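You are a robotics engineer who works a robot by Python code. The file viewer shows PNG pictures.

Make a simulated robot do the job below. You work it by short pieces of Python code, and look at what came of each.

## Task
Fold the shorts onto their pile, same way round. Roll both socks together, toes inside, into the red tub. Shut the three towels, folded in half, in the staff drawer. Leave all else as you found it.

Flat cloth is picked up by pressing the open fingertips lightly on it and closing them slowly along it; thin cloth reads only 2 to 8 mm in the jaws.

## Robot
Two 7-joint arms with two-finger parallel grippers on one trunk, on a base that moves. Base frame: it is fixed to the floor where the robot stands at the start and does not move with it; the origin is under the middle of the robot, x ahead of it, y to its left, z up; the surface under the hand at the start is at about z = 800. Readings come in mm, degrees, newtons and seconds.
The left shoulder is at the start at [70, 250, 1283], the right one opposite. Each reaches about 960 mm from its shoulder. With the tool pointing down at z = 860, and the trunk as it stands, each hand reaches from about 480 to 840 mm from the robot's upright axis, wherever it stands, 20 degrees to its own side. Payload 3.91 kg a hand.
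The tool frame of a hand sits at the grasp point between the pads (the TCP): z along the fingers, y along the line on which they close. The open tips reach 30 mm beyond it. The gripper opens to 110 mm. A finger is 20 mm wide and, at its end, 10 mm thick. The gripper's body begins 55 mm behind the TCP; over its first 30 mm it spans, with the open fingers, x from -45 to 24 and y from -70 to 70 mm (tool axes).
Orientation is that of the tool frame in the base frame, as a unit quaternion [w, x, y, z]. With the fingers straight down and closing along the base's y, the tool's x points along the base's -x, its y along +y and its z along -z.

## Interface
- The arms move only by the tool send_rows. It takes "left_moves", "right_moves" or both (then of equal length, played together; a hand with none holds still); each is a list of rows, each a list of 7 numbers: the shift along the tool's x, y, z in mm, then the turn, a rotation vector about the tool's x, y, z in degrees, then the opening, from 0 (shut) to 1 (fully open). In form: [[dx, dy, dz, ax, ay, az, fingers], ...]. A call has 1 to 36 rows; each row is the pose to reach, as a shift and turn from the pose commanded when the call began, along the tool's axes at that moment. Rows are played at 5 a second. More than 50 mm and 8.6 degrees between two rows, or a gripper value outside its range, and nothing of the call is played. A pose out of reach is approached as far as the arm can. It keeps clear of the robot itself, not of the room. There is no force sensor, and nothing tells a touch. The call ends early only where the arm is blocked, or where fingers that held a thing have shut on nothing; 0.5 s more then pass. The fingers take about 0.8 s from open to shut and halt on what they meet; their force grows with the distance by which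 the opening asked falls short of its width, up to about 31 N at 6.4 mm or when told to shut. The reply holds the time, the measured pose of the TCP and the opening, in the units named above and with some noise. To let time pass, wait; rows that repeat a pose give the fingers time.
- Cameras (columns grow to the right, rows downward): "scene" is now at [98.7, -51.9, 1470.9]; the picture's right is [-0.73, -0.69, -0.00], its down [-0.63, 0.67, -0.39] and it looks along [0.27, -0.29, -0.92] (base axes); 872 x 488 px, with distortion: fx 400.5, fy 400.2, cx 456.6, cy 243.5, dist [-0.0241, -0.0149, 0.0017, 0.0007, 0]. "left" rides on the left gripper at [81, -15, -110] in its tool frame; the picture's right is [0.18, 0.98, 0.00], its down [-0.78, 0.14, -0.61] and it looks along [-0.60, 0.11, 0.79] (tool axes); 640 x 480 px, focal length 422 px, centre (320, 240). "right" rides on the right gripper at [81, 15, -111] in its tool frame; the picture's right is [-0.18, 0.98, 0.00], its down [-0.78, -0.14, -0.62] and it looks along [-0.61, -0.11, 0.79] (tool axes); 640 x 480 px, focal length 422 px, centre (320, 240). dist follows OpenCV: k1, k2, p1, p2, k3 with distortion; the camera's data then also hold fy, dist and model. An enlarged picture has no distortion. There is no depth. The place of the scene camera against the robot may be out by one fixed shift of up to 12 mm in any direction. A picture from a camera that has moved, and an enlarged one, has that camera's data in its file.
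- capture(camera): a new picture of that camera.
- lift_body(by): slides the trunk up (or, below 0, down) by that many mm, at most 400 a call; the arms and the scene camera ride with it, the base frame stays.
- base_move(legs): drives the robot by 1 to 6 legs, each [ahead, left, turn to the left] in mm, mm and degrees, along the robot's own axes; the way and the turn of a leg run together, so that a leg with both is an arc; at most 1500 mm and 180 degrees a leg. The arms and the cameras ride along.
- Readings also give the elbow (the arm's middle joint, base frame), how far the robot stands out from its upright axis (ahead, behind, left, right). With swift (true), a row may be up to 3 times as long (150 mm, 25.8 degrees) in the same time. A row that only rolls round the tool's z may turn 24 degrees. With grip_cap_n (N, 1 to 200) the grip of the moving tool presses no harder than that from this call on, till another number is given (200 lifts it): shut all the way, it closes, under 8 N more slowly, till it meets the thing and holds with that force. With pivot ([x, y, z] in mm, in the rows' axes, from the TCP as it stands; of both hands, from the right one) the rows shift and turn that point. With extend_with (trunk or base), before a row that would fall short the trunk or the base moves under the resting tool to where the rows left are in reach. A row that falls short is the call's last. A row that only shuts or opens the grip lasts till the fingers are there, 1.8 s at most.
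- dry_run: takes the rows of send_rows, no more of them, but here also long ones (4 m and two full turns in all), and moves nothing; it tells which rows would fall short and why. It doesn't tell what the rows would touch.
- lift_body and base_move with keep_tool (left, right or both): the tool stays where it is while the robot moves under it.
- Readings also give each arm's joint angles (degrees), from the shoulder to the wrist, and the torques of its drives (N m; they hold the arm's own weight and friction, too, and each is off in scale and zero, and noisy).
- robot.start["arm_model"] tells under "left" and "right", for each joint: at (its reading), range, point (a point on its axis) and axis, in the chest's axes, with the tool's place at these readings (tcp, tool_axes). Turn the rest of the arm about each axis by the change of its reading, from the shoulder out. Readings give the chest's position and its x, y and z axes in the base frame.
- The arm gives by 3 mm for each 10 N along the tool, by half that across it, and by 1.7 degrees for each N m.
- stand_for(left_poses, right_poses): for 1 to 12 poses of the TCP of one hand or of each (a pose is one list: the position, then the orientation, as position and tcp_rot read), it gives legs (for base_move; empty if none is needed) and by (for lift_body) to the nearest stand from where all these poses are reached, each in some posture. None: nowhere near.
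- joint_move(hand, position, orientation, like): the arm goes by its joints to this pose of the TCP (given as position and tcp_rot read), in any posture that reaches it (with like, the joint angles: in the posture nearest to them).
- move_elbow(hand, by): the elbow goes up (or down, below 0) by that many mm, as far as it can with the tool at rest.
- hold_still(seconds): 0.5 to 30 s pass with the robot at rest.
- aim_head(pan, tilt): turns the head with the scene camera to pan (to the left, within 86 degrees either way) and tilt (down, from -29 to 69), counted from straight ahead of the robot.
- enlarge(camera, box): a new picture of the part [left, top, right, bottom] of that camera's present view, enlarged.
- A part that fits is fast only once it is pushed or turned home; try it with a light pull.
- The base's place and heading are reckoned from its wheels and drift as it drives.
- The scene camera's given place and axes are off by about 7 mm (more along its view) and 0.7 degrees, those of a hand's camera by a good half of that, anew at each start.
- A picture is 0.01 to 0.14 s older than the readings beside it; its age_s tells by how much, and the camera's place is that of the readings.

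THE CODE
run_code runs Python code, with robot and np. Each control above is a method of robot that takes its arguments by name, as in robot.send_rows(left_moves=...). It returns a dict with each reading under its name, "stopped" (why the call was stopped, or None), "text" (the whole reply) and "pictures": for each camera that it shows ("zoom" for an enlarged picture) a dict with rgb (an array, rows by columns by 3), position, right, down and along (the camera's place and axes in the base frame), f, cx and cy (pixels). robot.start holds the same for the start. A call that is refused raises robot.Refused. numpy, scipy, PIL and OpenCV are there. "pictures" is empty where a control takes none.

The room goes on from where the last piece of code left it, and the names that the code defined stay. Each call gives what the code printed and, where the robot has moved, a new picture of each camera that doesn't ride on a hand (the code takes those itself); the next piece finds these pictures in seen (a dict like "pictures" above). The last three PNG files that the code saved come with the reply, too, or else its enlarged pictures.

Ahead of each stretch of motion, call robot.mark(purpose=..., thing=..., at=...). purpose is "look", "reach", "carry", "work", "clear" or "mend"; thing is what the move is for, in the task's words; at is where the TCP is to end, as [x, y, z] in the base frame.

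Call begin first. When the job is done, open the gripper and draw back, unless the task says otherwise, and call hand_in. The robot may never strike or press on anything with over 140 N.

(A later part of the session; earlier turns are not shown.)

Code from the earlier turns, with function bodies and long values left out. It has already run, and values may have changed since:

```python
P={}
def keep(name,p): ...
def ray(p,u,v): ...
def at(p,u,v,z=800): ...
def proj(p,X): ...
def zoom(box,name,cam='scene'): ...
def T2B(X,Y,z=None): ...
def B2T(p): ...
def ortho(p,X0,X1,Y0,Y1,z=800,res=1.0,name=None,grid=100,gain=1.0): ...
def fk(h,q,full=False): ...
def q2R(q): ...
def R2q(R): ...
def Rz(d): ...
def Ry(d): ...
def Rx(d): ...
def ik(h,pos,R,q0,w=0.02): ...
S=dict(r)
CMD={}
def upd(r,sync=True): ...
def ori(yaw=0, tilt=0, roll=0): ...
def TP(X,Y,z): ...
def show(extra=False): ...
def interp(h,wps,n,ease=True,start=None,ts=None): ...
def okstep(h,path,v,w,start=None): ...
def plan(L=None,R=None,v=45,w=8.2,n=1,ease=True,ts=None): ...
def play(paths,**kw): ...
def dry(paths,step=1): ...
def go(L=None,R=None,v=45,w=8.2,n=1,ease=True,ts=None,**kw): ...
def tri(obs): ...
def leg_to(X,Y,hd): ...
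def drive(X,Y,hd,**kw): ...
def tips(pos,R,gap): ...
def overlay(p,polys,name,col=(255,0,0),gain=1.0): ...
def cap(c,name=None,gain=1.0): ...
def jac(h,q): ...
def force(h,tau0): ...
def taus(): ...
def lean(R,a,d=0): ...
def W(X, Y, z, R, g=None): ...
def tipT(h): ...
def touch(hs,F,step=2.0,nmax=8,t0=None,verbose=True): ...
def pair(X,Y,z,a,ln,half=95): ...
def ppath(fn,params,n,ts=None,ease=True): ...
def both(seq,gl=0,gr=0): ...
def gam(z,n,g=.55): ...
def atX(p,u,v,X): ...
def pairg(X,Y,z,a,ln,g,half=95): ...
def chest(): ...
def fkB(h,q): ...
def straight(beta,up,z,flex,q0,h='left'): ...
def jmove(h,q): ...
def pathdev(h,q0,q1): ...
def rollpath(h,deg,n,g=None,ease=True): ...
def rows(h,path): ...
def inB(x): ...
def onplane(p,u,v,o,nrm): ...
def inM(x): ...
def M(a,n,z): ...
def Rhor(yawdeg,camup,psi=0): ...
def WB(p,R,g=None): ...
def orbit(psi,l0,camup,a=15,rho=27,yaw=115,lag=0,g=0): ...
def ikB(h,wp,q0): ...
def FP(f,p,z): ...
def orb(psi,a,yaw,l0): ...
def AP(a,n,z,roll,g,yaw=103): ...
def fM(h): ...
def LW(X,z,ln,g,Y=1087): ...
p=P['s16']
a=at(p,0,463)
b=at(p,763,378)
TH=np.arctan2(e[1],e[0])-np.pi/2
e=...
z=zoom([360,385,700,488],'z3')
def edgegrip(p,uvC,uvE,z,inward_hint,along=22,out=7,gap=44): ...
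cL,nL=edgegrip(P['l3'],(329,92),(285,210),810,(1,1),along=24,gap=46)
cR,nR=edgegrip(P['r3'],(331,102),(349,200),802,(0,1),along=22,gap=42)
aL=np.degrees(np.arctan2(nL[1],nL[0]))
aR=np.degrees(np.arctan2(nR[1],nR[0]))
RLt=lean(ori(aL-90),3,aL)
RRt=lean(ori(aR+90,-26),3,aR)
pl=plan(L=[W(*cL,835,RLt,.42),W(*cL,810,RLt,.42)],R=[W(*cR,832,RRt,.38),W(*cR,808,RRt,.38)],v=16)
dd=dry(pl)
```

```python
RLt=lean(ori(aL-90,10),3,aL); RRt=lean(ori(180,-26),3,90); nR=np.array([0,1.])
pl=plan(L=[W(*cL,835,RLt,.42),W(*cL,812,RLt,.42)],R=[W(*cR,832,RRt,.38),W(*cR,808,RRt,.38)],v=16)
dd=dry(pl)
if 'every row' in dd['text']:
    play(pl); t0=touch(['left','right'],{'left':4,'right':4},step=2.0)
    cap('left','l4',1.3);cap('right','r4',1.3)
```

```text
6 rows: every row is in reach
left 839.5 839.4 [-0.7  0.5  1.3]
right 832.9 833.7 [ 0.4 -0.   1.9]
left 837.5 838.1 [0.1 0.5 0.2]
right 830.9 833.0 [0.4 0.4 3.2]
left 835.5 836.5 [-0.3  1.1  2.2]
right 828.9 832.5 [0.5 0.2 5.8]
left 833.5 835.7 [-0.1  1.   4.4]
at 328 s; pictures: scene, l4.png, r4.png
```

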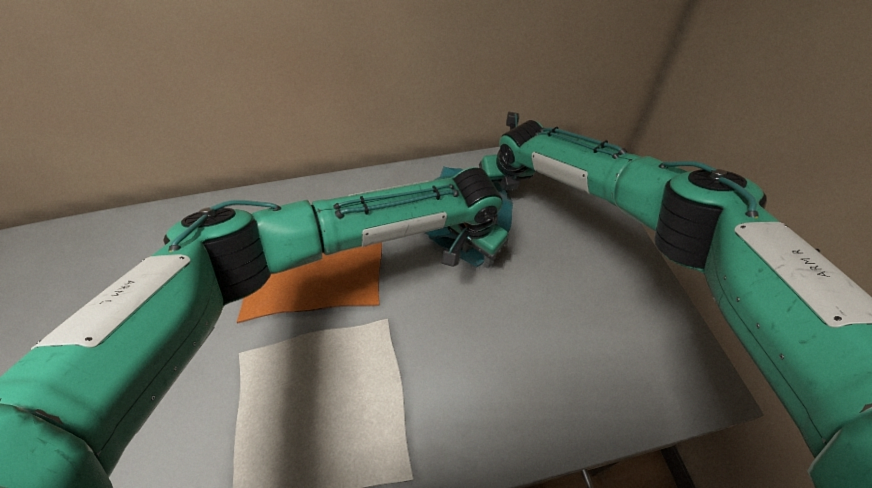

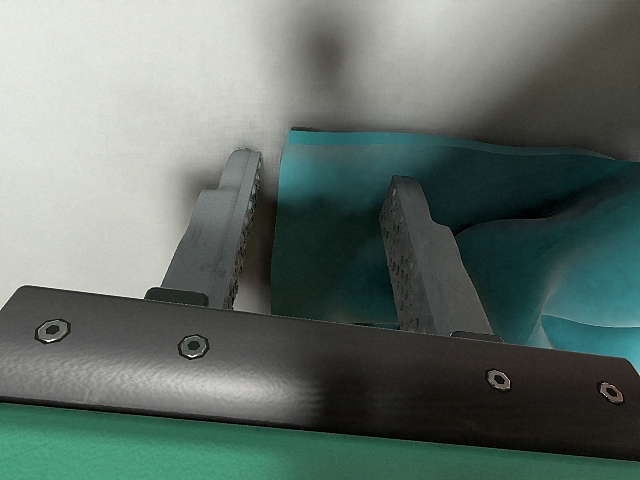

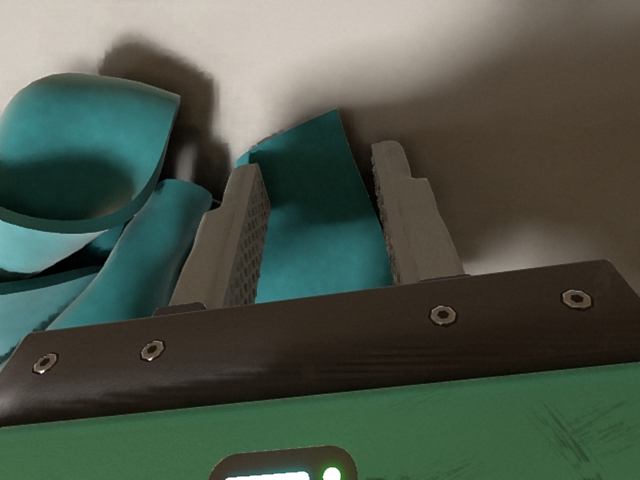

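```python
robot.mark(purpose="work", thing="towels", at=[float(x) for x in CMD['right'][0]])
go(L=[(CMD['left'][0]+T2B(*(19*nL),-0.5),None,0)],R=[(CMD['right'][0]+T2B(*(16*nR),-0.5),None,0)],n=9,ease=False)
show(); cap('left','l5',1.3);cap('right','r5',1.3); print(tipT('left'),tipT('right'))
```

```text
left T [ 839.7 -198.1  836.4] yaw,tilt,roll [-53.7  10.2   3.2] gap 7.2 q [62.9, 9.4, -87.3, 69.9, 58.2, -71.1, 23.4] elb [ 697.8  168.2 1101.9] tau 
right T [1003.5 -290.5  833.4] yaw,tilt,roll [178.5 -26.3  -3.6] gap 4.3 q [69.3, 7.7, -95.1, 38.6, 73.9, -43.7, -153.9] elb [ 586.6 -401.  1139.9] tau 
base T [216.9 -23.1] hd -12.7 chest z 1282.1 out [870.0, 290.0, 370.0, 360.0] t 330.1 stopped None
[ 844.1 -201.4  806.9] [1016.8 -289.   806.6]
at 330 s; pictures: scene, l5.png, r5.png
```

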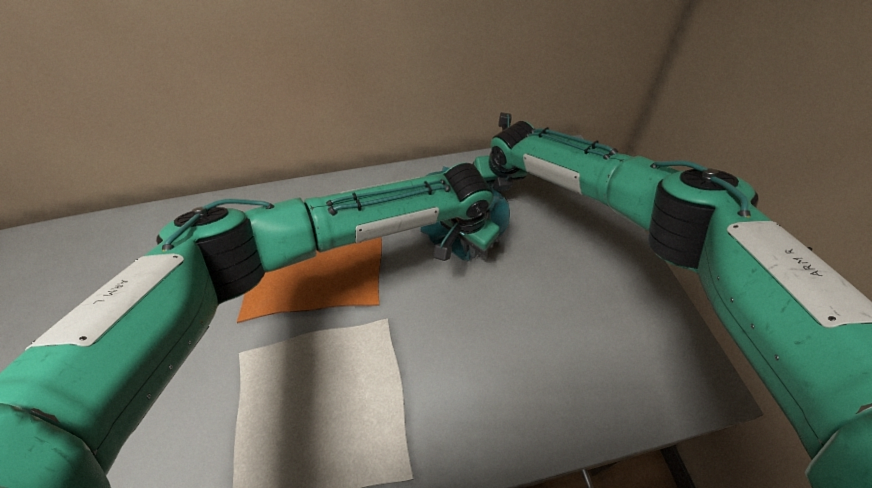

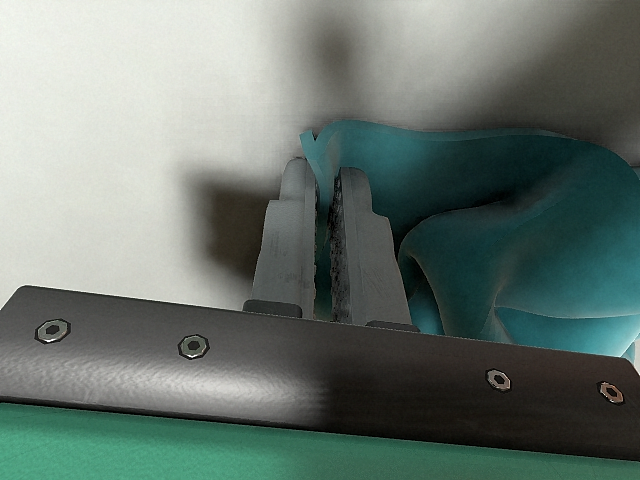

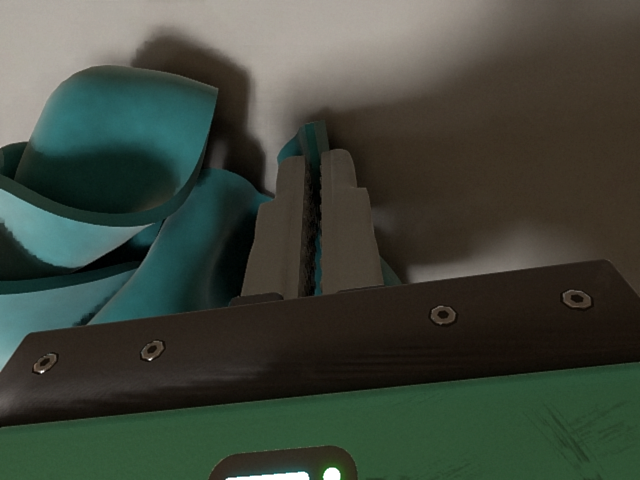

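```python
robot.mark(purpose="work", thing="towels", at=list(TP(850,-350,1160)))
RLh=lean(ori(-90,10),15); RRh=lean(ori(90,-20),15)
pl=plan(L=[W(838,-198,880,ori(-56,10)),W(815,-165,1010,lean(ori(-72,10),6)),W(850,-125,1140,RLh)],R=[W(1005,-298,880,ori(168,-26)),W(950,-330,1005,lean(ori(130,-24),6)),W(850,-348,1134,RRh)],ts=[.22,.6,1],v=35,w=7)
print([round(np.linalg.norm((a[0]+30*a[1][:,2])-(b[0]+30*b[1][:,2]))) for a,b in zip(pl['left'],pl['right'])])
dd=dry(pl)
if 'every row' in dd['text']:
    play(pl); show(); cap('left','l5',1.3);cap('right','r5',1.3)
```

```text
[193, 193, 194, 194, 195, 196, 198, 203, 207, 211, 213, 213, 212, 211, 212, 213, 216, 219, 223]
19 rows: every row is in reach
left T [ 843.9 -118.5 1168.4] yaw,tilt,roll [-92.7   9.7  15.1] gap 4.3 q [88.0, 25.9, -76.8, 97.8, 76.1, -90.6, -8.5] elb [ 735.7  274.5 1272.9] tau 
right T [ 843.2 -337.6 1161.1] yaw,tilt,roll [ 85.  -19.4 -15.5] gap 3.6 q [95.3, 29.6, -89.2, 91.9, 70.4, -99.1, -40.5] elb [ 537.9 -539.9 1314.1] tau 
base T [217.  -23.1] hd -12.7 chest z 1280.5 out [720.0, 290.0, 480.0, 500.0] t 335.0 stopped None
at 335 s; pictures: scene, l5.png, r5.png
```

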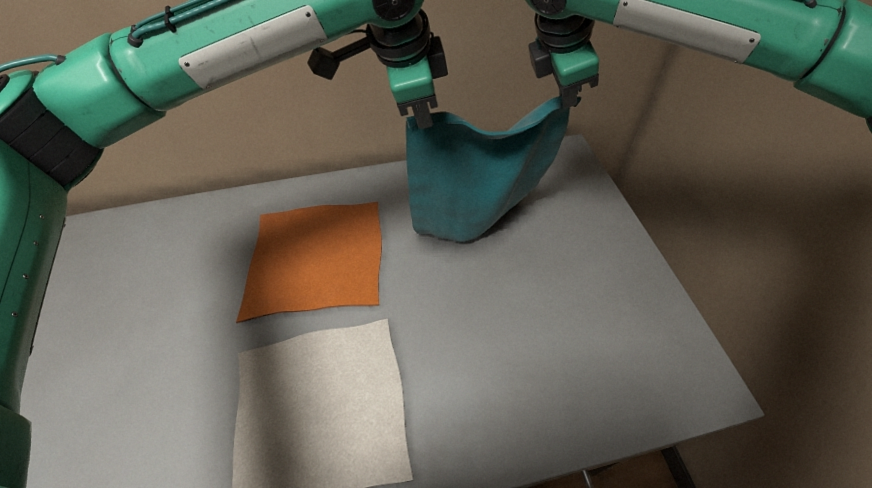

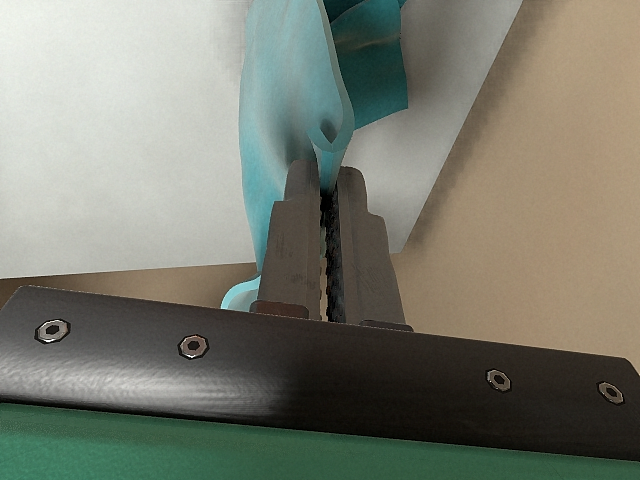

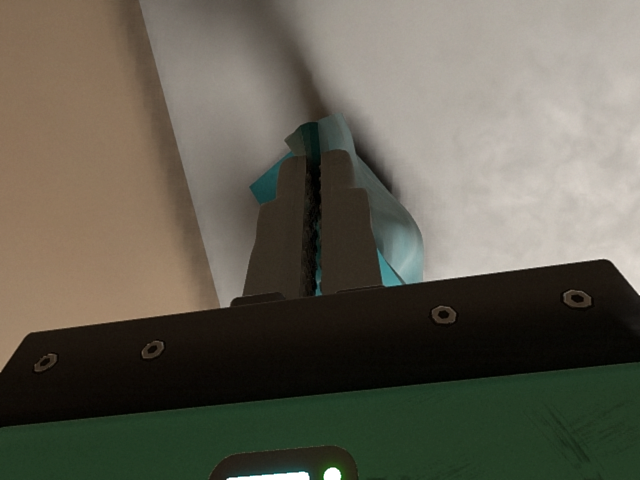

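```python
P['s17']=seen['scene']
z=zoom([380,70,620,260],'z1'); gam(z,'z1',.6)
pts=[atX(P['s17'],*uv,850) for uv in[(407,118),(422,118),(445,112),(470,124),(490,132),(510,128),(535,110),(560,97),(570,108),(414,232),(462,242)]]
for q in pts: print(q)
print([B2T(at(P['l5'],*uv,806)) for uv in[(407,108),(355,130),(400,10)]],B2T(at(P['r5'],250,186,800)))
print([B2T(at(P['s17'],*uv,800)) for uv in[(414,234),(462,243),(500,220),(527,197)]])
```

```text
[ 850.   -98.6 1151. ]
[ 850.  -119.9 1147.6]
[ 850.  -153.7 1152.4]
[ 850.  -191.4 1125.9]
[ 850.  -223.9 1106.1]
[ 850.  -256.1 1108.3]
[ 850.  -292.9 1135.1]
[ 850.  -329.8 1152.3]
[ 850.  -351.  1130.4]
[850.  -87.5 899.2]
[ 850.  -182.2  841.1]
[array([1075.1, -286.9,  806. ]), array([1011.5, -321.8,  806. ]), array([1025.3, -171.8,  806. ])] [1063.6 -285.1  800. ]
[array([927. , -91.5, 800. ]), array([ 878.5, -189.4,  800. ]), array([ 923.9, -289.3,  800. ]), array([ 979.7, -373.6,  800. ])]
at 336 s; pictures: z1.png
```

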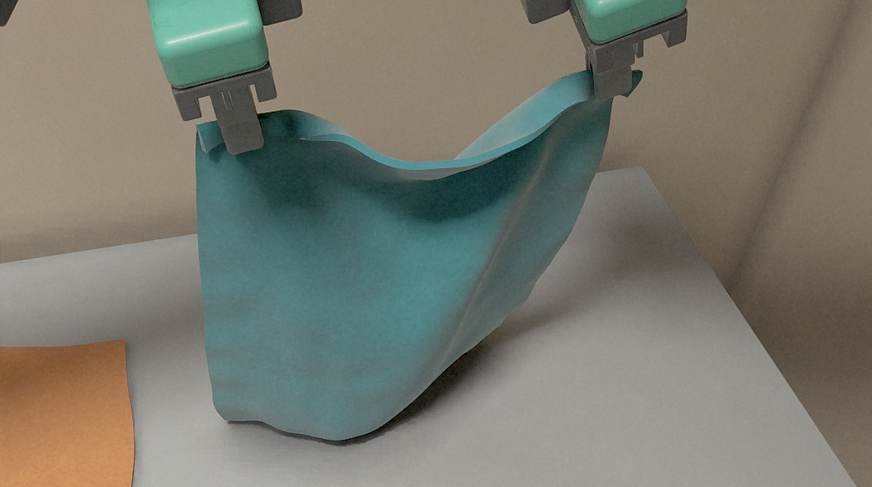

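```python
RLh=lean(ori(-90,5),15); RRh=lean(ori(90,-12),15)
go(L=[W(880,-135,1160,RLh)],R=[W(880,-378,1154,RRh)],v=20)
upd(robot.lift_body(by=190)); show(); cap('left','l5',1.3); gam(zoom([360,40,640,290],'z1'),'z1',.6)
```

```text
left T [ 874.5 -132.  1377.7] yaw,tilt,roll [-91.3   4.7  15. ] gap 4.3 q [91.7, 21.0, -78.5, 88.6, 77.2, -94.5, -12.0] elb [ 740.1  240.  1485.9] tau 
right T [ 873.1 -373.1 1370.7] yaw,tilt,roll [ 86.8 -11.5 -15.4] gap 3.6 q [95.6, 32.3, -86.1, 85.2, 75.1, -93.3, -49.7] elb [ 524.6 -554.6 1505.9] tau 
base T [216.9 -23.1] hd -12.7 chest z 1470.3 out [760.0, 290.0, 450.0, 520.0] t 340.3 stopped None
at 341 s; pictures: scene, l5.png, z1.png
```

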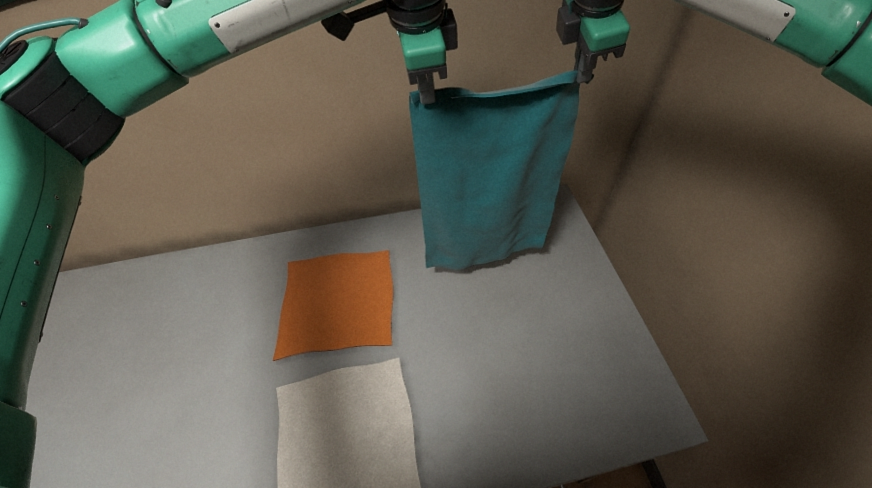

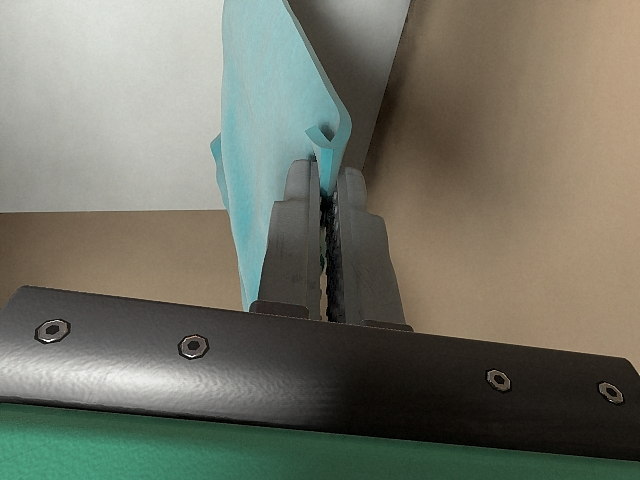

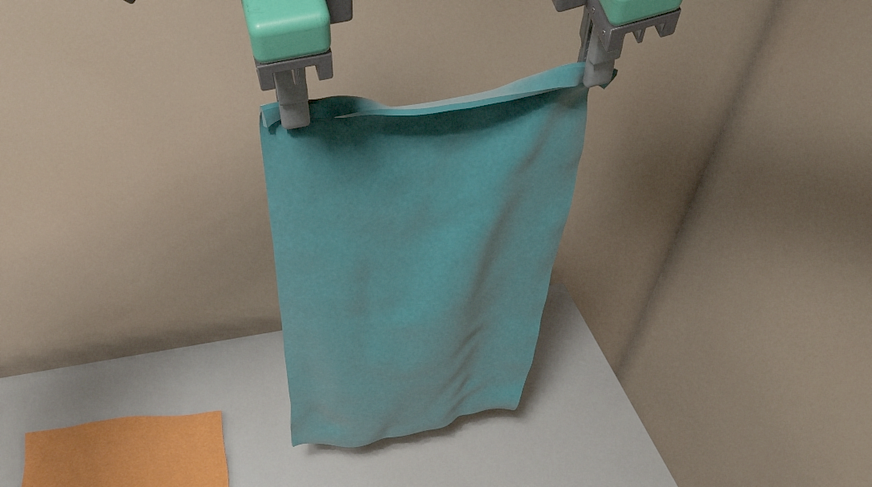

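```python
z=P['z1']
print([atX(z,*uv,880) for uv in[(260,107),(292,445),(517,408),(615,80)]])
def tw(X,z,ln,Yc=-250,half=123,g=0):
    return W(X,Yc+half,z+3,lean(ori(-90,3),ln),g),W(X,Yc-half,z-3,lean(ori(90,-8),ln),g)
sA=ppath(tw,[(880,1347,15,-256,122),(1020,1335,20,-250,125)],5)
sB=ppath(tw,[(1020,1335,20,-250,125),(975,1285,20,-250,125),(760,1060,25,-250,125),(590,885,30,-250,125),(545,835,32,-250,125),(520,818,32,-250,125)],24,ts=[.1,.5,.82,.93,1])
pl=both(sA+sB); print([okstep(h,pl[h],50,8.6) for h in pl]); dd=dry(pl)
```

```text
[array([ 880. , -109. , 1361.4]), array([ 880. , -105.7,  919.7]), array([ 880. , -391.8,  908.1]), array([ 880. , -396.6, 1345.8])]
[True, True]
29 rows: every row is in reach
at 343 s; pictures: scene
```

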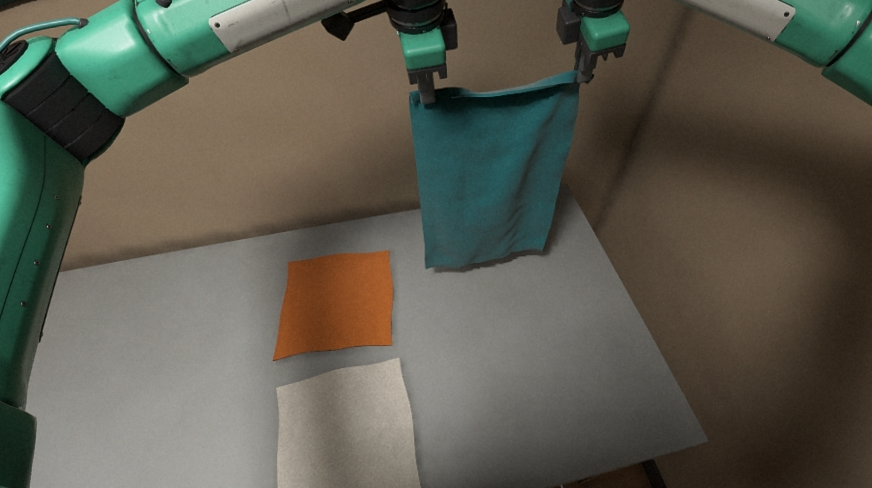

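```python
sA=ppath(tw,[(880,1347,15,-256,122),(1050,1330,22,-250,125)],5)
sB=ppath(tw,[(1050,1330,22,-250,125),(1008,1285,22,-250,125),(780,1060,25,-250,125),(590,885,30,-250,125),(535,835,32,-250,125),(495,818,32,-250,125)],24,ts=[.1,.5,.81,.92,1])
pl=both(sA+sB); print([okstep(h,pl[h],50,8.6) for h in pl]); dd=dry(pl)
if 'every row' in dd['text']:
    robot.mark(purpose="work", thing="towels", at=[float(x) for x in pl['right'][-1][0]])
    play(pl); show(); cap('left','l5',1.3); cap('right','r5',1.3)
```

```text
[True, True]
29 rows: every row is in reach
left T [ 477.5 -125.3  848.4] yaw,tilt,roll [-91.7   2.6  32.2] gap 4.3 q [36.9, 5.3, -119.9, 92.9, 3.3, -89.0, 40.4] elb [ 572.3  169.9 1146. ] tau 
right T [ 478.4 -371.1  841.4] yaw,tilt,roll [ 86.2  -6.5 -31.9] gap 3.6 q [31.7, 52.0, -107.3, 106.2, -17.0, -57.7, 9.3] elb [ 292.6 -610.5 1246. ] tau 
base T [217.  -23.1] hd -12.7 chest z 1471.1 out [390.0, 290.0, 340.0, 640.0] t 350.2 stopped None
at 350 s; pictures: scene, l5.png, r5.png
```

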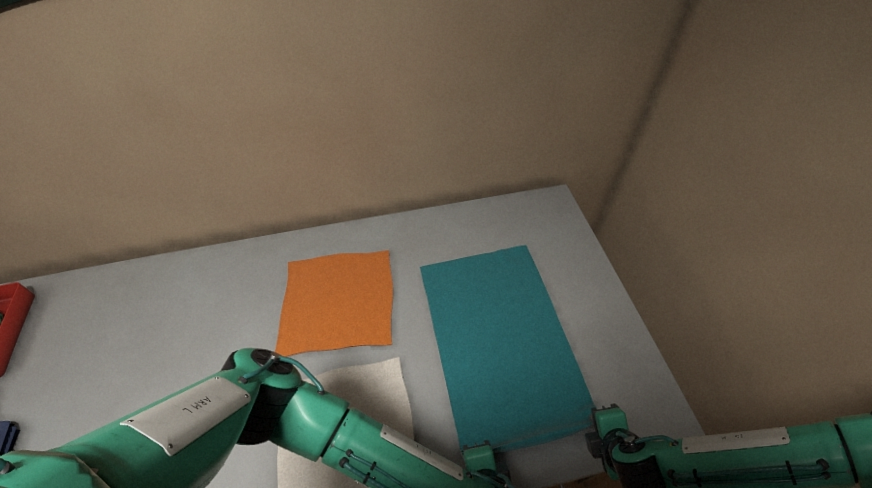

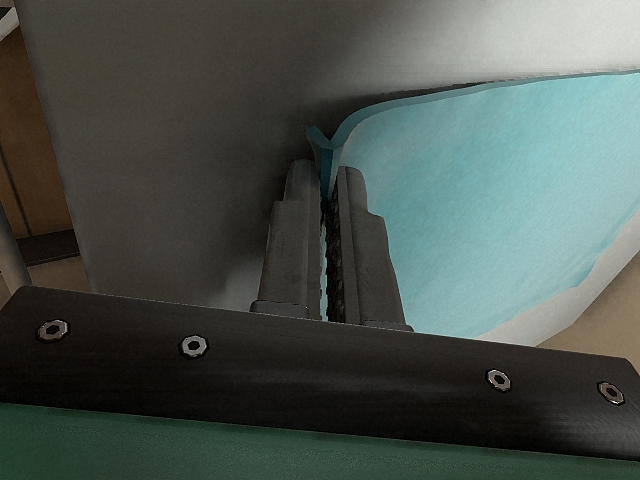

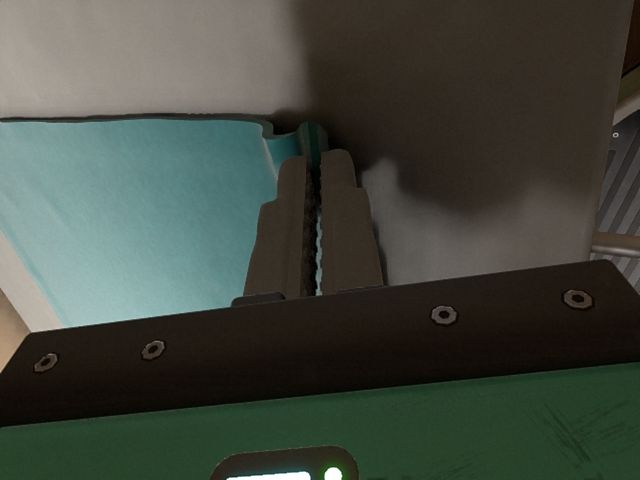

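```python
robot.mark(purpose="clear", thing="towels", at=list(TP(520,-300,1030)))
l1,r1=tw(492,821,24,-250,125,.3); l2,r2=tw(478,850,22,-250,125,.4)
pl=plan(L=[l1,l2,W(640,120,1140,lean(ori(-100),10),.45)],R=[r1,r2,W(640,-330,1030,lean(ori(78),45,-12),.35)],ts=[.17,.33,1],n=16)
dd=dry(pl)
if 'every row' in dd['text']:
    play(pl)
    robot.mark(purpose="reach", thing="staff drawer", at=list(TP(350,-175,730)))
    drive(-260,-50,0); upd(robot.lift_body(by=-220)); show()
    gam(cap('right'),'r5',.6)
```

```text
19 rows: every row is in reach
left T [110.2 183.4 950.8] yaw,tilt,roll [-87.1  -1.6   9.8] gap 50.0 q [75.4, 60.3, -99.0, 141.8, 58.2, -83.7, -2.3] elb [  16.9  538.7 1194.9] tau 
right T [ 191.7 -253.6  833.3] yaw,tilt,roll [ 90.9  -0.2 -45.1] gap 37.8 q [46.9, 52.5, -96.4, 127.1, -3.6, -74.0, 3.9] elb [  -8.5 -605.3 1072.8] tau 
base T [-262.6  -50.6] hd 0.1 chest z 1251.7 out [500.0, 290.0, 660.0, 630.0] t 361.8 stopped None
at 362 s; pictures: scene, r5.png
```

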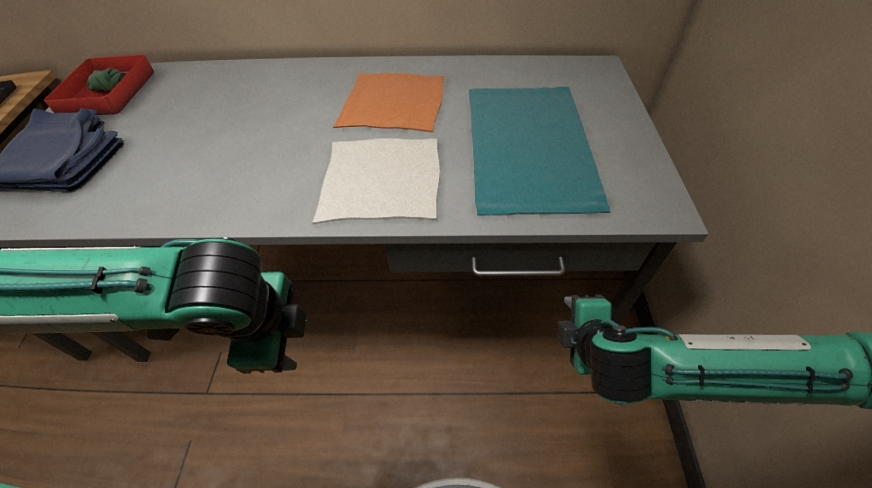

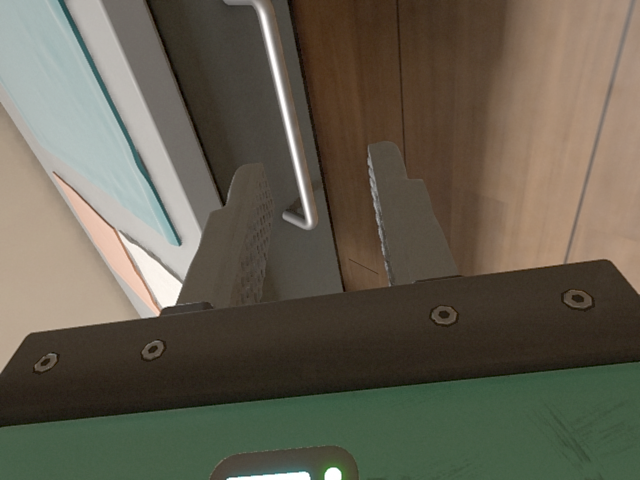

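```python
P['s18']=seen['scene']
z=zoom([375,205,715,300],'z1'); gam(z,'z1',.45)
z2=zoom([200,0,400,260],'z2','right'); gam(z2,'z2',.6)
ortho(P['s18'],300,1200,-650,400,z=804,res=1,name='o1',grid=50,gain=1.2)
p=P['s18']
print('edge',B2T(at(p,330,238)),B2T(at(p,707,233)))
for n,o in dict(rootL=[(p,474,259),(P['right'],285,214)],bendL=[(p,476,272),(P['right'],309,224)],bendR=[(p,561,272),(P['right'],262,3)],rootR=[(p,560,258),(P['right'],225,0)],teal=[(p,477,214),(P['right'],181,245)]).items():
    x,e=tri(o); print(n,B2T(x),e)
```

```text
edge [409.2 215.6 800. ] [ 418.5 -593.2  800. ]
rootL [414.9 -90.4 704. ] [5.9, 5.9]
bendL [377.3 -93.8 705.1] [6.4, 6.4]
bendR [ 383.9 -287.6  696.7] [5.3, 5.3]
rootR [ 420.8 -290.6  701.8] [4.4, 4.4]
teal [466.3 -93.7 801.3] [7.2, 7.2]
at 362 s; pictures: z1.png, z2.png, o1.png
```

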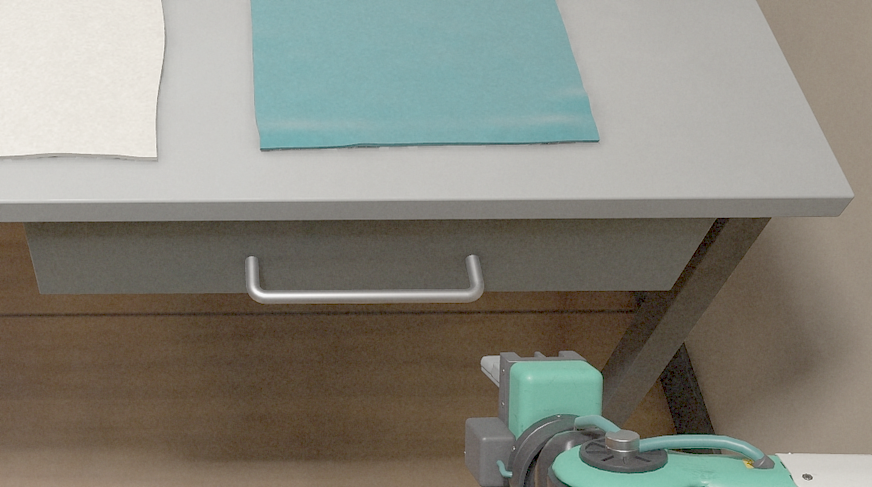

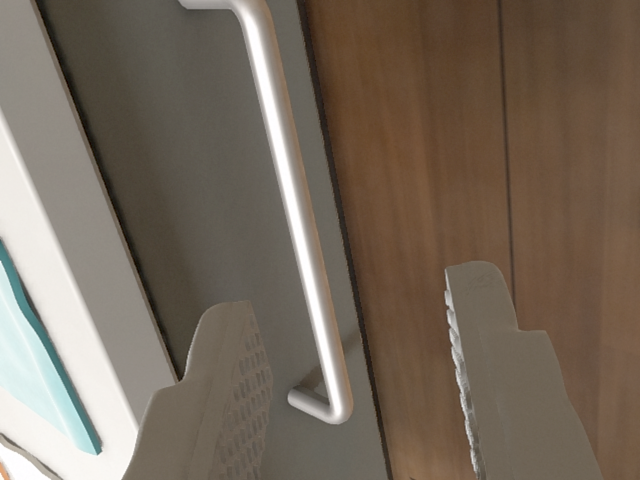

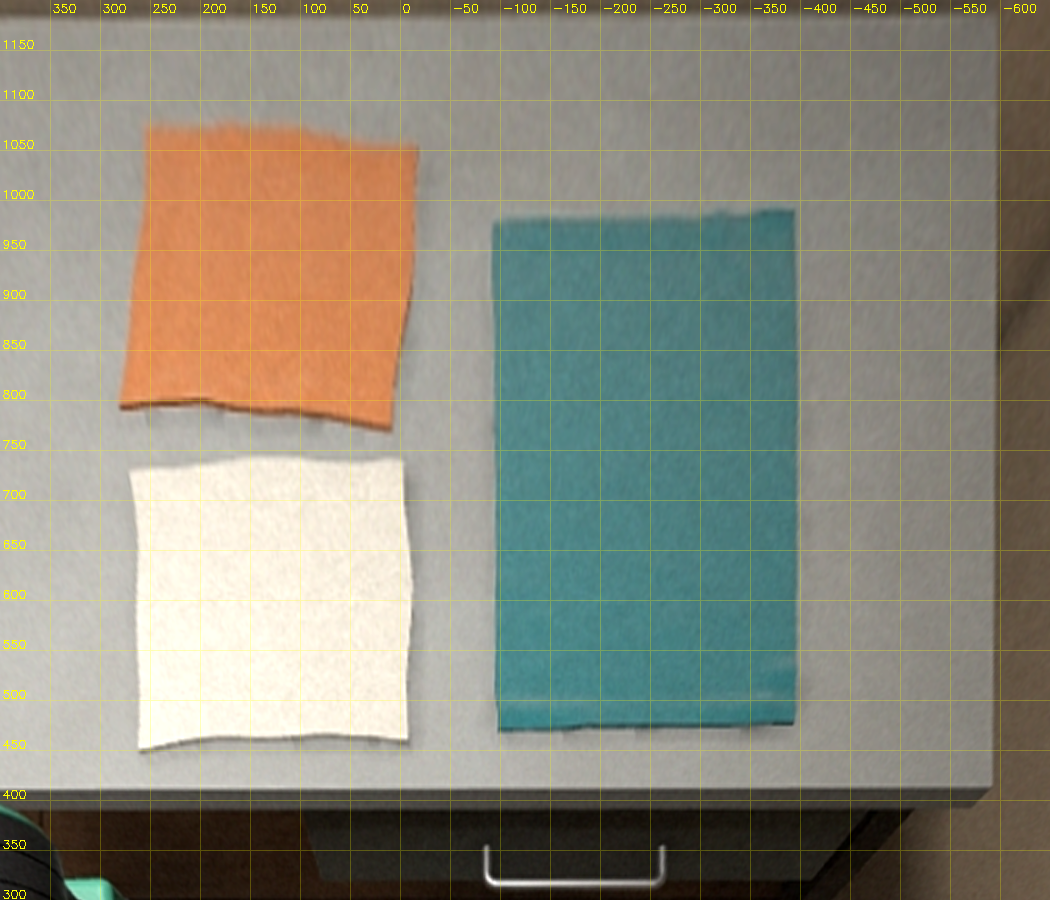

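```python
RHd=lean(ori(90.6),60,0.6); zt=B2T(RHd[:,2])
bar=np.array([376,-190,698.])
robot.mark(purpose="reach", thing="staff drawer", at=list(TP(*bar)))
pl=plan(R=[W(*(bar-35*zt),RHd,.36)]); dd=dry(pl)
if 'every row' in dd['text']:
    play(pl); show(); p=cap('right'); 
    pos=CMD['right'][0]+49*RHd[:,2]
    overlay(p,tips(pos,RHd,39)+[np.array([TP(376,-95,698),TP(378,-240,698)])],'r3',gain=1.6)
    gam(zoom([440,220,600,310],'z1'),'z1',.5)
```

```text
5 rows: every row is in reach
left T [110.6 183.9 950.4] yaw,tilt,roll [-87.1  -1.6   9.8] gap 50.0 q [75.3, 60.3, -99.1, 141.8, 58.0, -83.7, -2.2] elb [  16.9  538.7 1194.9] tau 
right T [ 320.7 -190.1  730. ] yaw,tilt,roll [ 90.8  -0.2 -59.9] gap 37.8 q [42.9, 33.0, -95.2, 92.9, -22.7, -62.5, 14.6] elb [  38.5 -501.3  996.9] tau 
base T [-262.6  -50.6] hd 0.1 chest z 1251.7 out [630.0, 290.0, 660.0, 530.0] t 363.2 stopped None
at 363 s; pictures: scene, r3.png, z1.png
```

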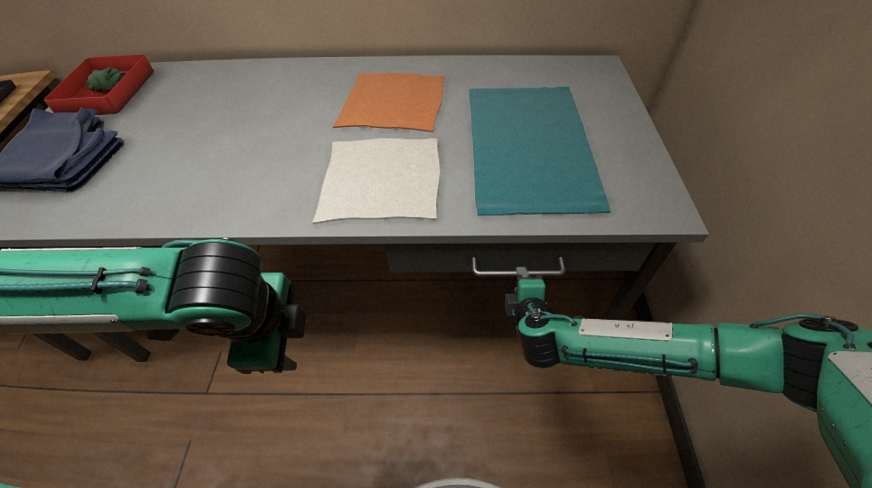

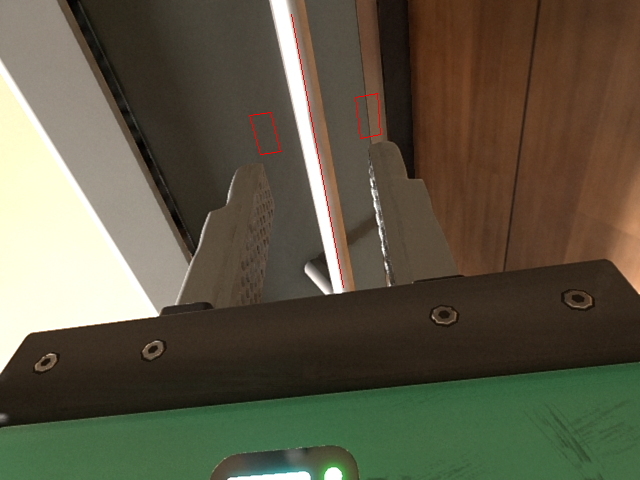

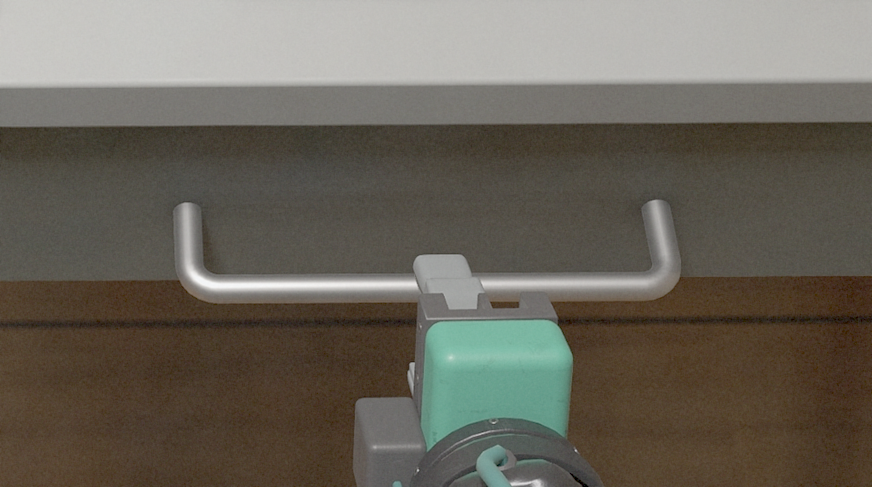

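```python
x,e=tri([(P['s18'],476,272),(P['right'],347,300)]); print(B2T(x),e)
x,e=tri([(P['s18'],474,259),(P['right'],309,270)]); print(B2T(x),e)
go(R=[W(*(bar+15*zt),RHd,.36)],v=20)
t0=taus()
go(R=[(None,None,0)],n=4,ease=False); show(); print(B2T(force('right',t0['right'])))
gam(cap('right'),'r4',.6)
if 6<S['right_finger_gap']<18:
    robot.mark(purpose="work", thing="staff drawer", at=list(TP(60,-193,715)))
    pull=T2B(-1,-0.011,0)
    go(R=[(CMD['right'][0]+40*pull,None,None)],v=12,ease=False); show(); print(B2T(force('right',t0['right']))); gam(cap('right'),'r5',.6)
```

```text
[376.4 -93.  704.1] [7.9, 7.9]
[413.6 -90.1 706.7] [5.5, 5.5]
left T [110.2 184.5 949.9] yaw,tilt,roll [-87.1  -1.6   9.8] gap 50.0 q [75.3, 60.3, -99.1, 141.8, 58.0, -83.6, -2.3] elb [  16.9  538.7 1193.9] tau 
right T [ 364.  -189.8  706.5] yaw,tilt,roll [ 90.7  -0.1 -60.2] gap 11.9 q [44.1, 29.0, -94.7, 82.5, -22.5, -56.1, 16.5] elb [  53.5 -475.7  992. ] tau 
base T [-262.6  -50.6] hd 0.1 chest z 1251.5 out [660.0, 290.0, 660.0, 500.0] t 366.3 stopped None
[0.3 0.8 4.6]
left T [110.1 184.4 950.1] yaw,tilt,roll [-87.1  -1.6   9.8] gap 50.0 q [75.3, 60.4, -99.1, 141.8, 58.0, -83.7, -2.3] elb [  16.9  538.7 1193.9] tau 
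right T [ 324.7 -189.5  706.7] yaw,tilt,roll [ 90.6  -0.1 -60.4] gap 11.9 q [41.2, 31.2, -94.8, 88.2, -25.2, -60.2, 16.7] elb [  35.  -489.7  986. ] tau 
base T [-262.6  -50.6] hd 0.1 chest z 1251.5 out [620.0, 290.0, 660.0, 520.0] t 367.5 stopped None
[3.6 1.9 2.8]
at 368 s; pictures: scene, r4.png, r5.png
```

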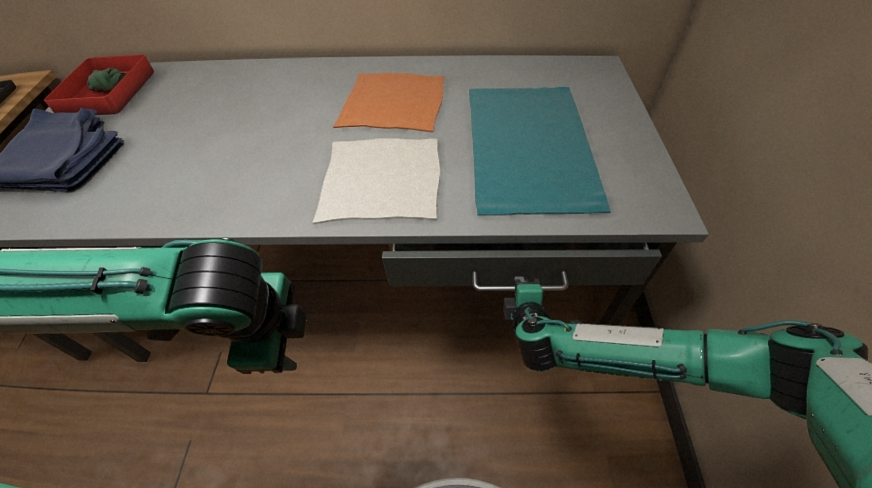

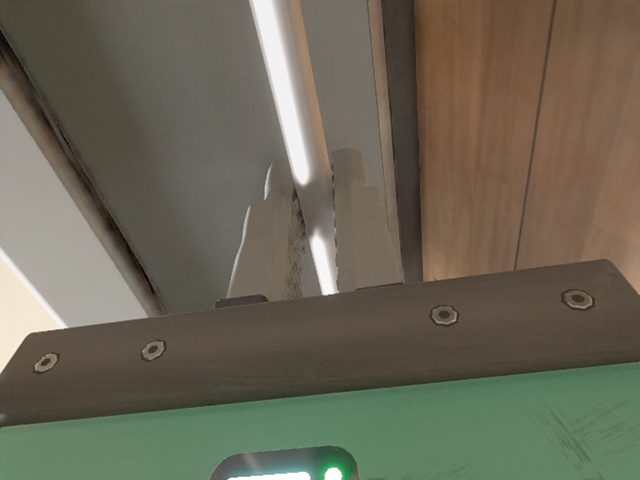

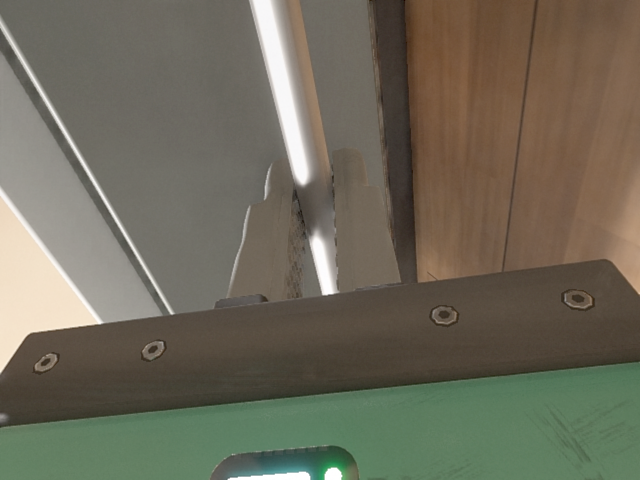

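```python
show()
print(pull, CMD['right'])
```

```text
left T [110.1 184.4 950.1] yaw,tilt,roll [-87.1  -1.6   9.8] gap 50.0 q [75.3, 60.4, -99.1, 141.8, 58.0, -83.7, -2.3] elb [  16.9  538.7 1193.9] tau 
right T [ 324.7 -189.5  706.7] yaw,tilt,roll [ 90.6  -0.1 -60.4] gap 11.9 q [41.2, 31.2, -94.8, 88.2, -25.2, -60.2, 16.7] elb [  35.  -489.7  986. ] tau 
base T [-262.6  -50.6] hd 0.1 chest z 1251.5 out [620.0, 290.0, 660.0, 520.0] t 367.5 stopped None
[-1.   0.3  0. ] (array([ 251.3, -278.4,  705.5]), array([[-0.3, -0.5,  0.8],
       [-1. ,  0.1, -0.3],
       [-0. , -0.9, -0.5]]), 0.0)
at 368 s; pictures: none, as the robot has not moved
```

```python
p=cap('scene','s0'); ortho(p,100,1250,-700,500,800,1.3,'o0'); cap('right','r0')
print(t0 if 't0' in globals() else None)
dd=dry(plan(R=[(CMD['right'][0]+290*pull,None,None)],v=30))
```

```text
{'left': array([18.1,  3.5,  8.7,  5.1, -0.1,  0. , -0.1]), 'right': array([19.3,  2.1,  7.1,  4.7, -0.6, -0.2,  0. ])}
13 rows: every row is in reach
at 368 s; pictures: scene, s0.png, o0.png, r0.png
```

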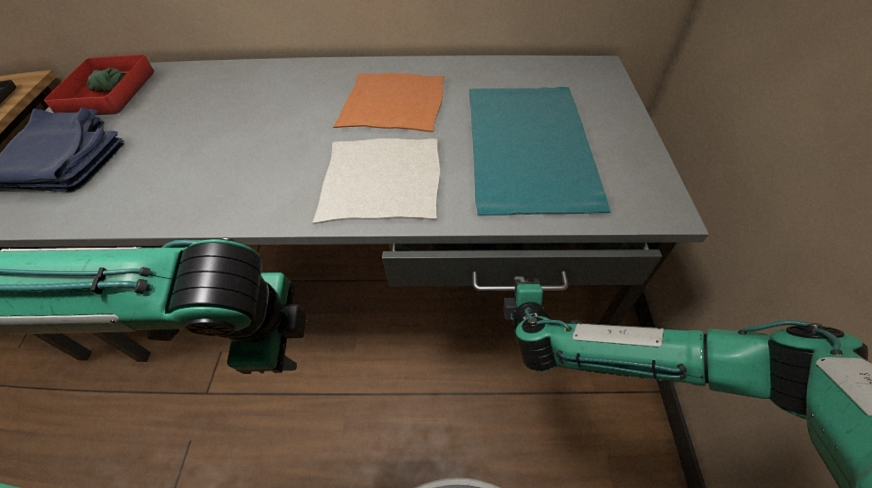

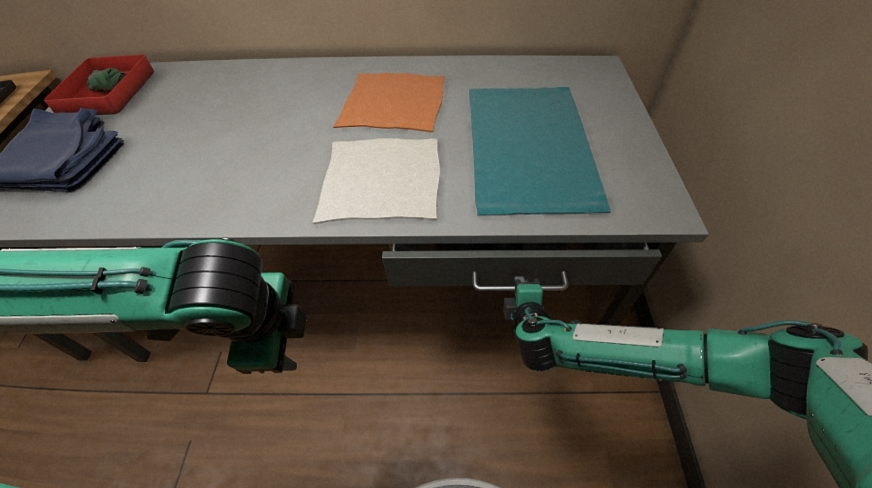

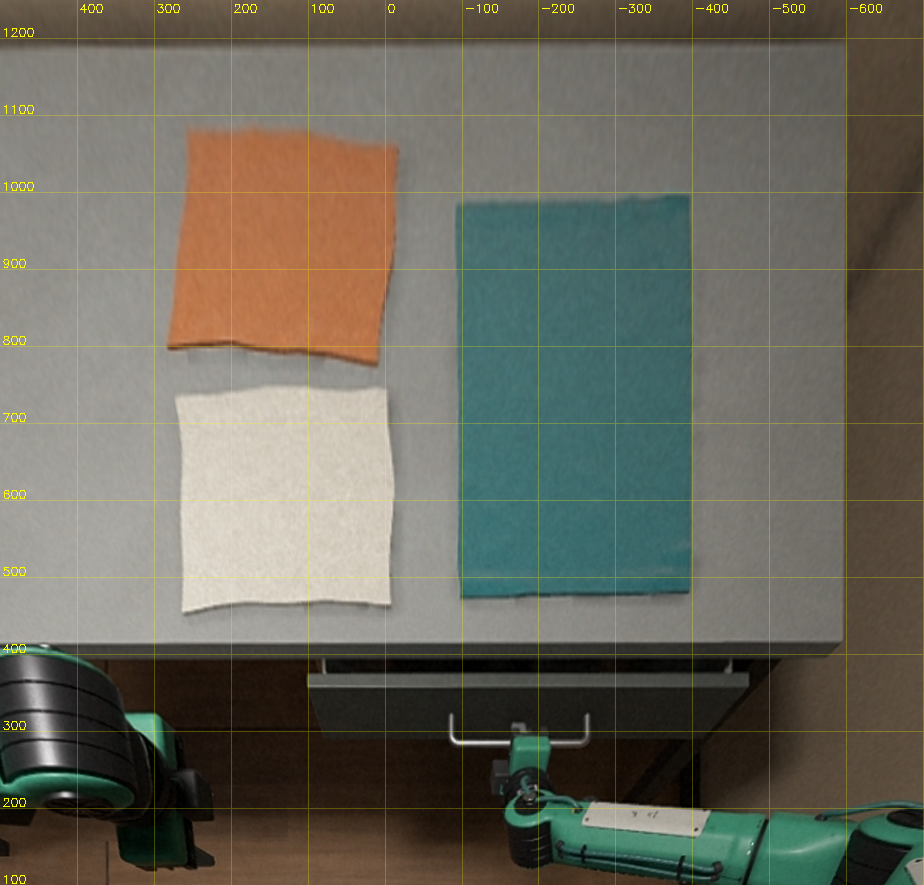

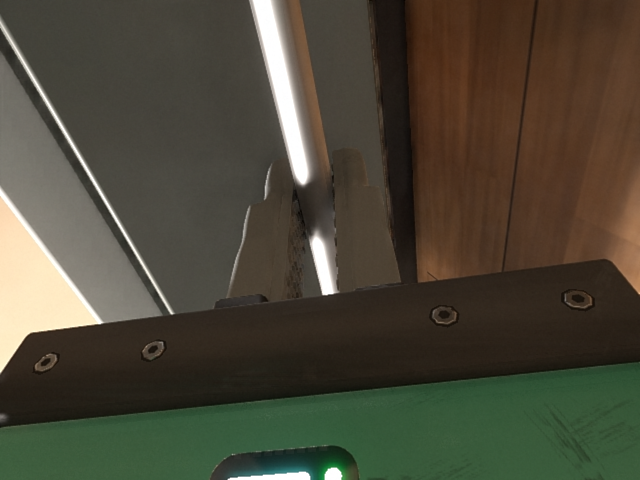

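```python
robot.mark(purpose='work',thing='staff drawer',at=[float(x) for x in CMD['right'][0]+210*pull])
go(R=[(CMD['right'][0]+210*pull,None,None)],v=32)
show(True); print(np.array(S['right_position'])-CMD['right'][0], force('right',t0['right']))
p=cap('scene','s0',1.3)
```

```text
left T [109.9 184.7 949.9] yaw,tilt,roll [-87.1  -1.6   9.8] gap 50.0 q [75.3, 60.3, -99.0, 141.7, 58.2, -83.6, -2.3] elb [  16.9  538.7 1193.9] tau [18.68, 3.01, 8.73, 4.35, -0.18, 0.02, -0.08]
right T [ 114.1 -189.1  707.6] yaw,tilt,roll [ 90.8   0.2 -60.6] gap 11.9 q [27.6, 37.6, -102.7, 108.4, -41.1, -80.4, 20.4] elb [ -47.3 -528.3  958.2] tau [6.95, 10.01, 1.58, 3.36, 1.0, -1.12, -0.01]
base T [-262.6  -50.5] hd 0.1 chest z 1251.5 out [420.0, 290.0, 660.0, 550.0] t 369.7 stopped None
[2.2 3.2 2.1] [14.4  9.1  0.4]
at 370 s; pictures: scene, s0.png
```

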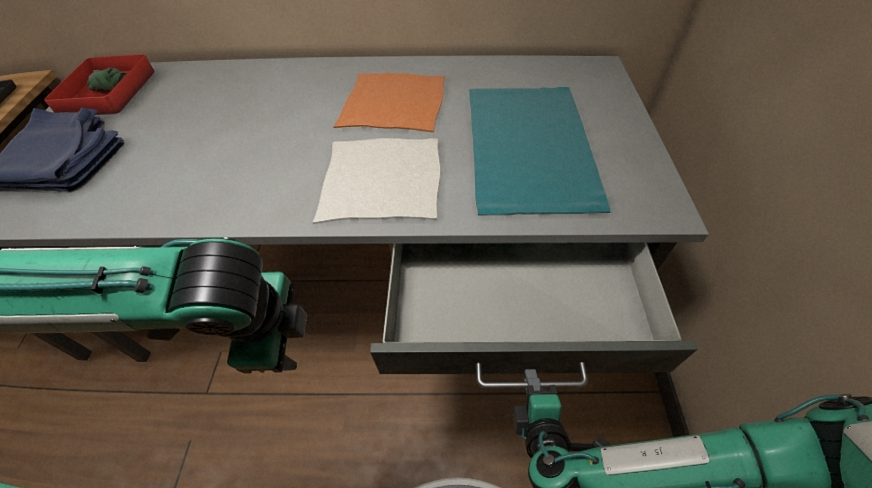

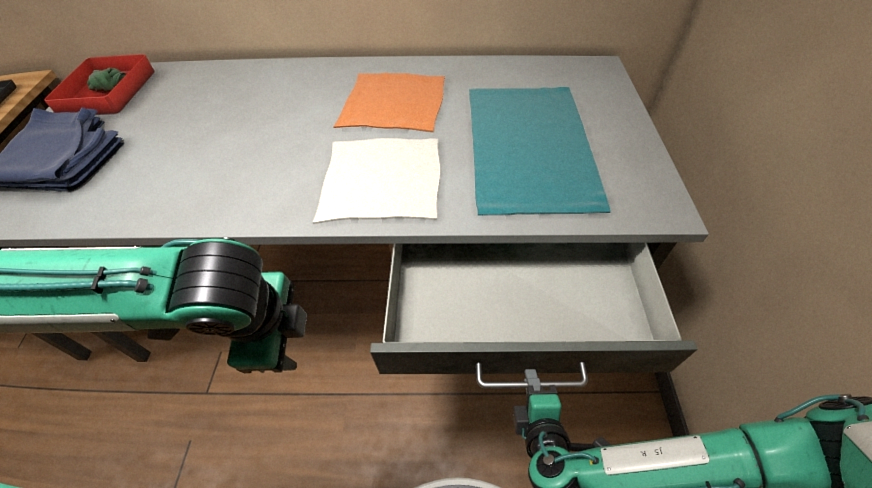

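```python
z=zoom([355,220,715,400],'z0'); gam(P['z0'],'z0g',0.6)
print(z['rgb'].shape)
```

```text
(487, 872, 3)
at 370 s; pictures: z0.png, z0g.png
```

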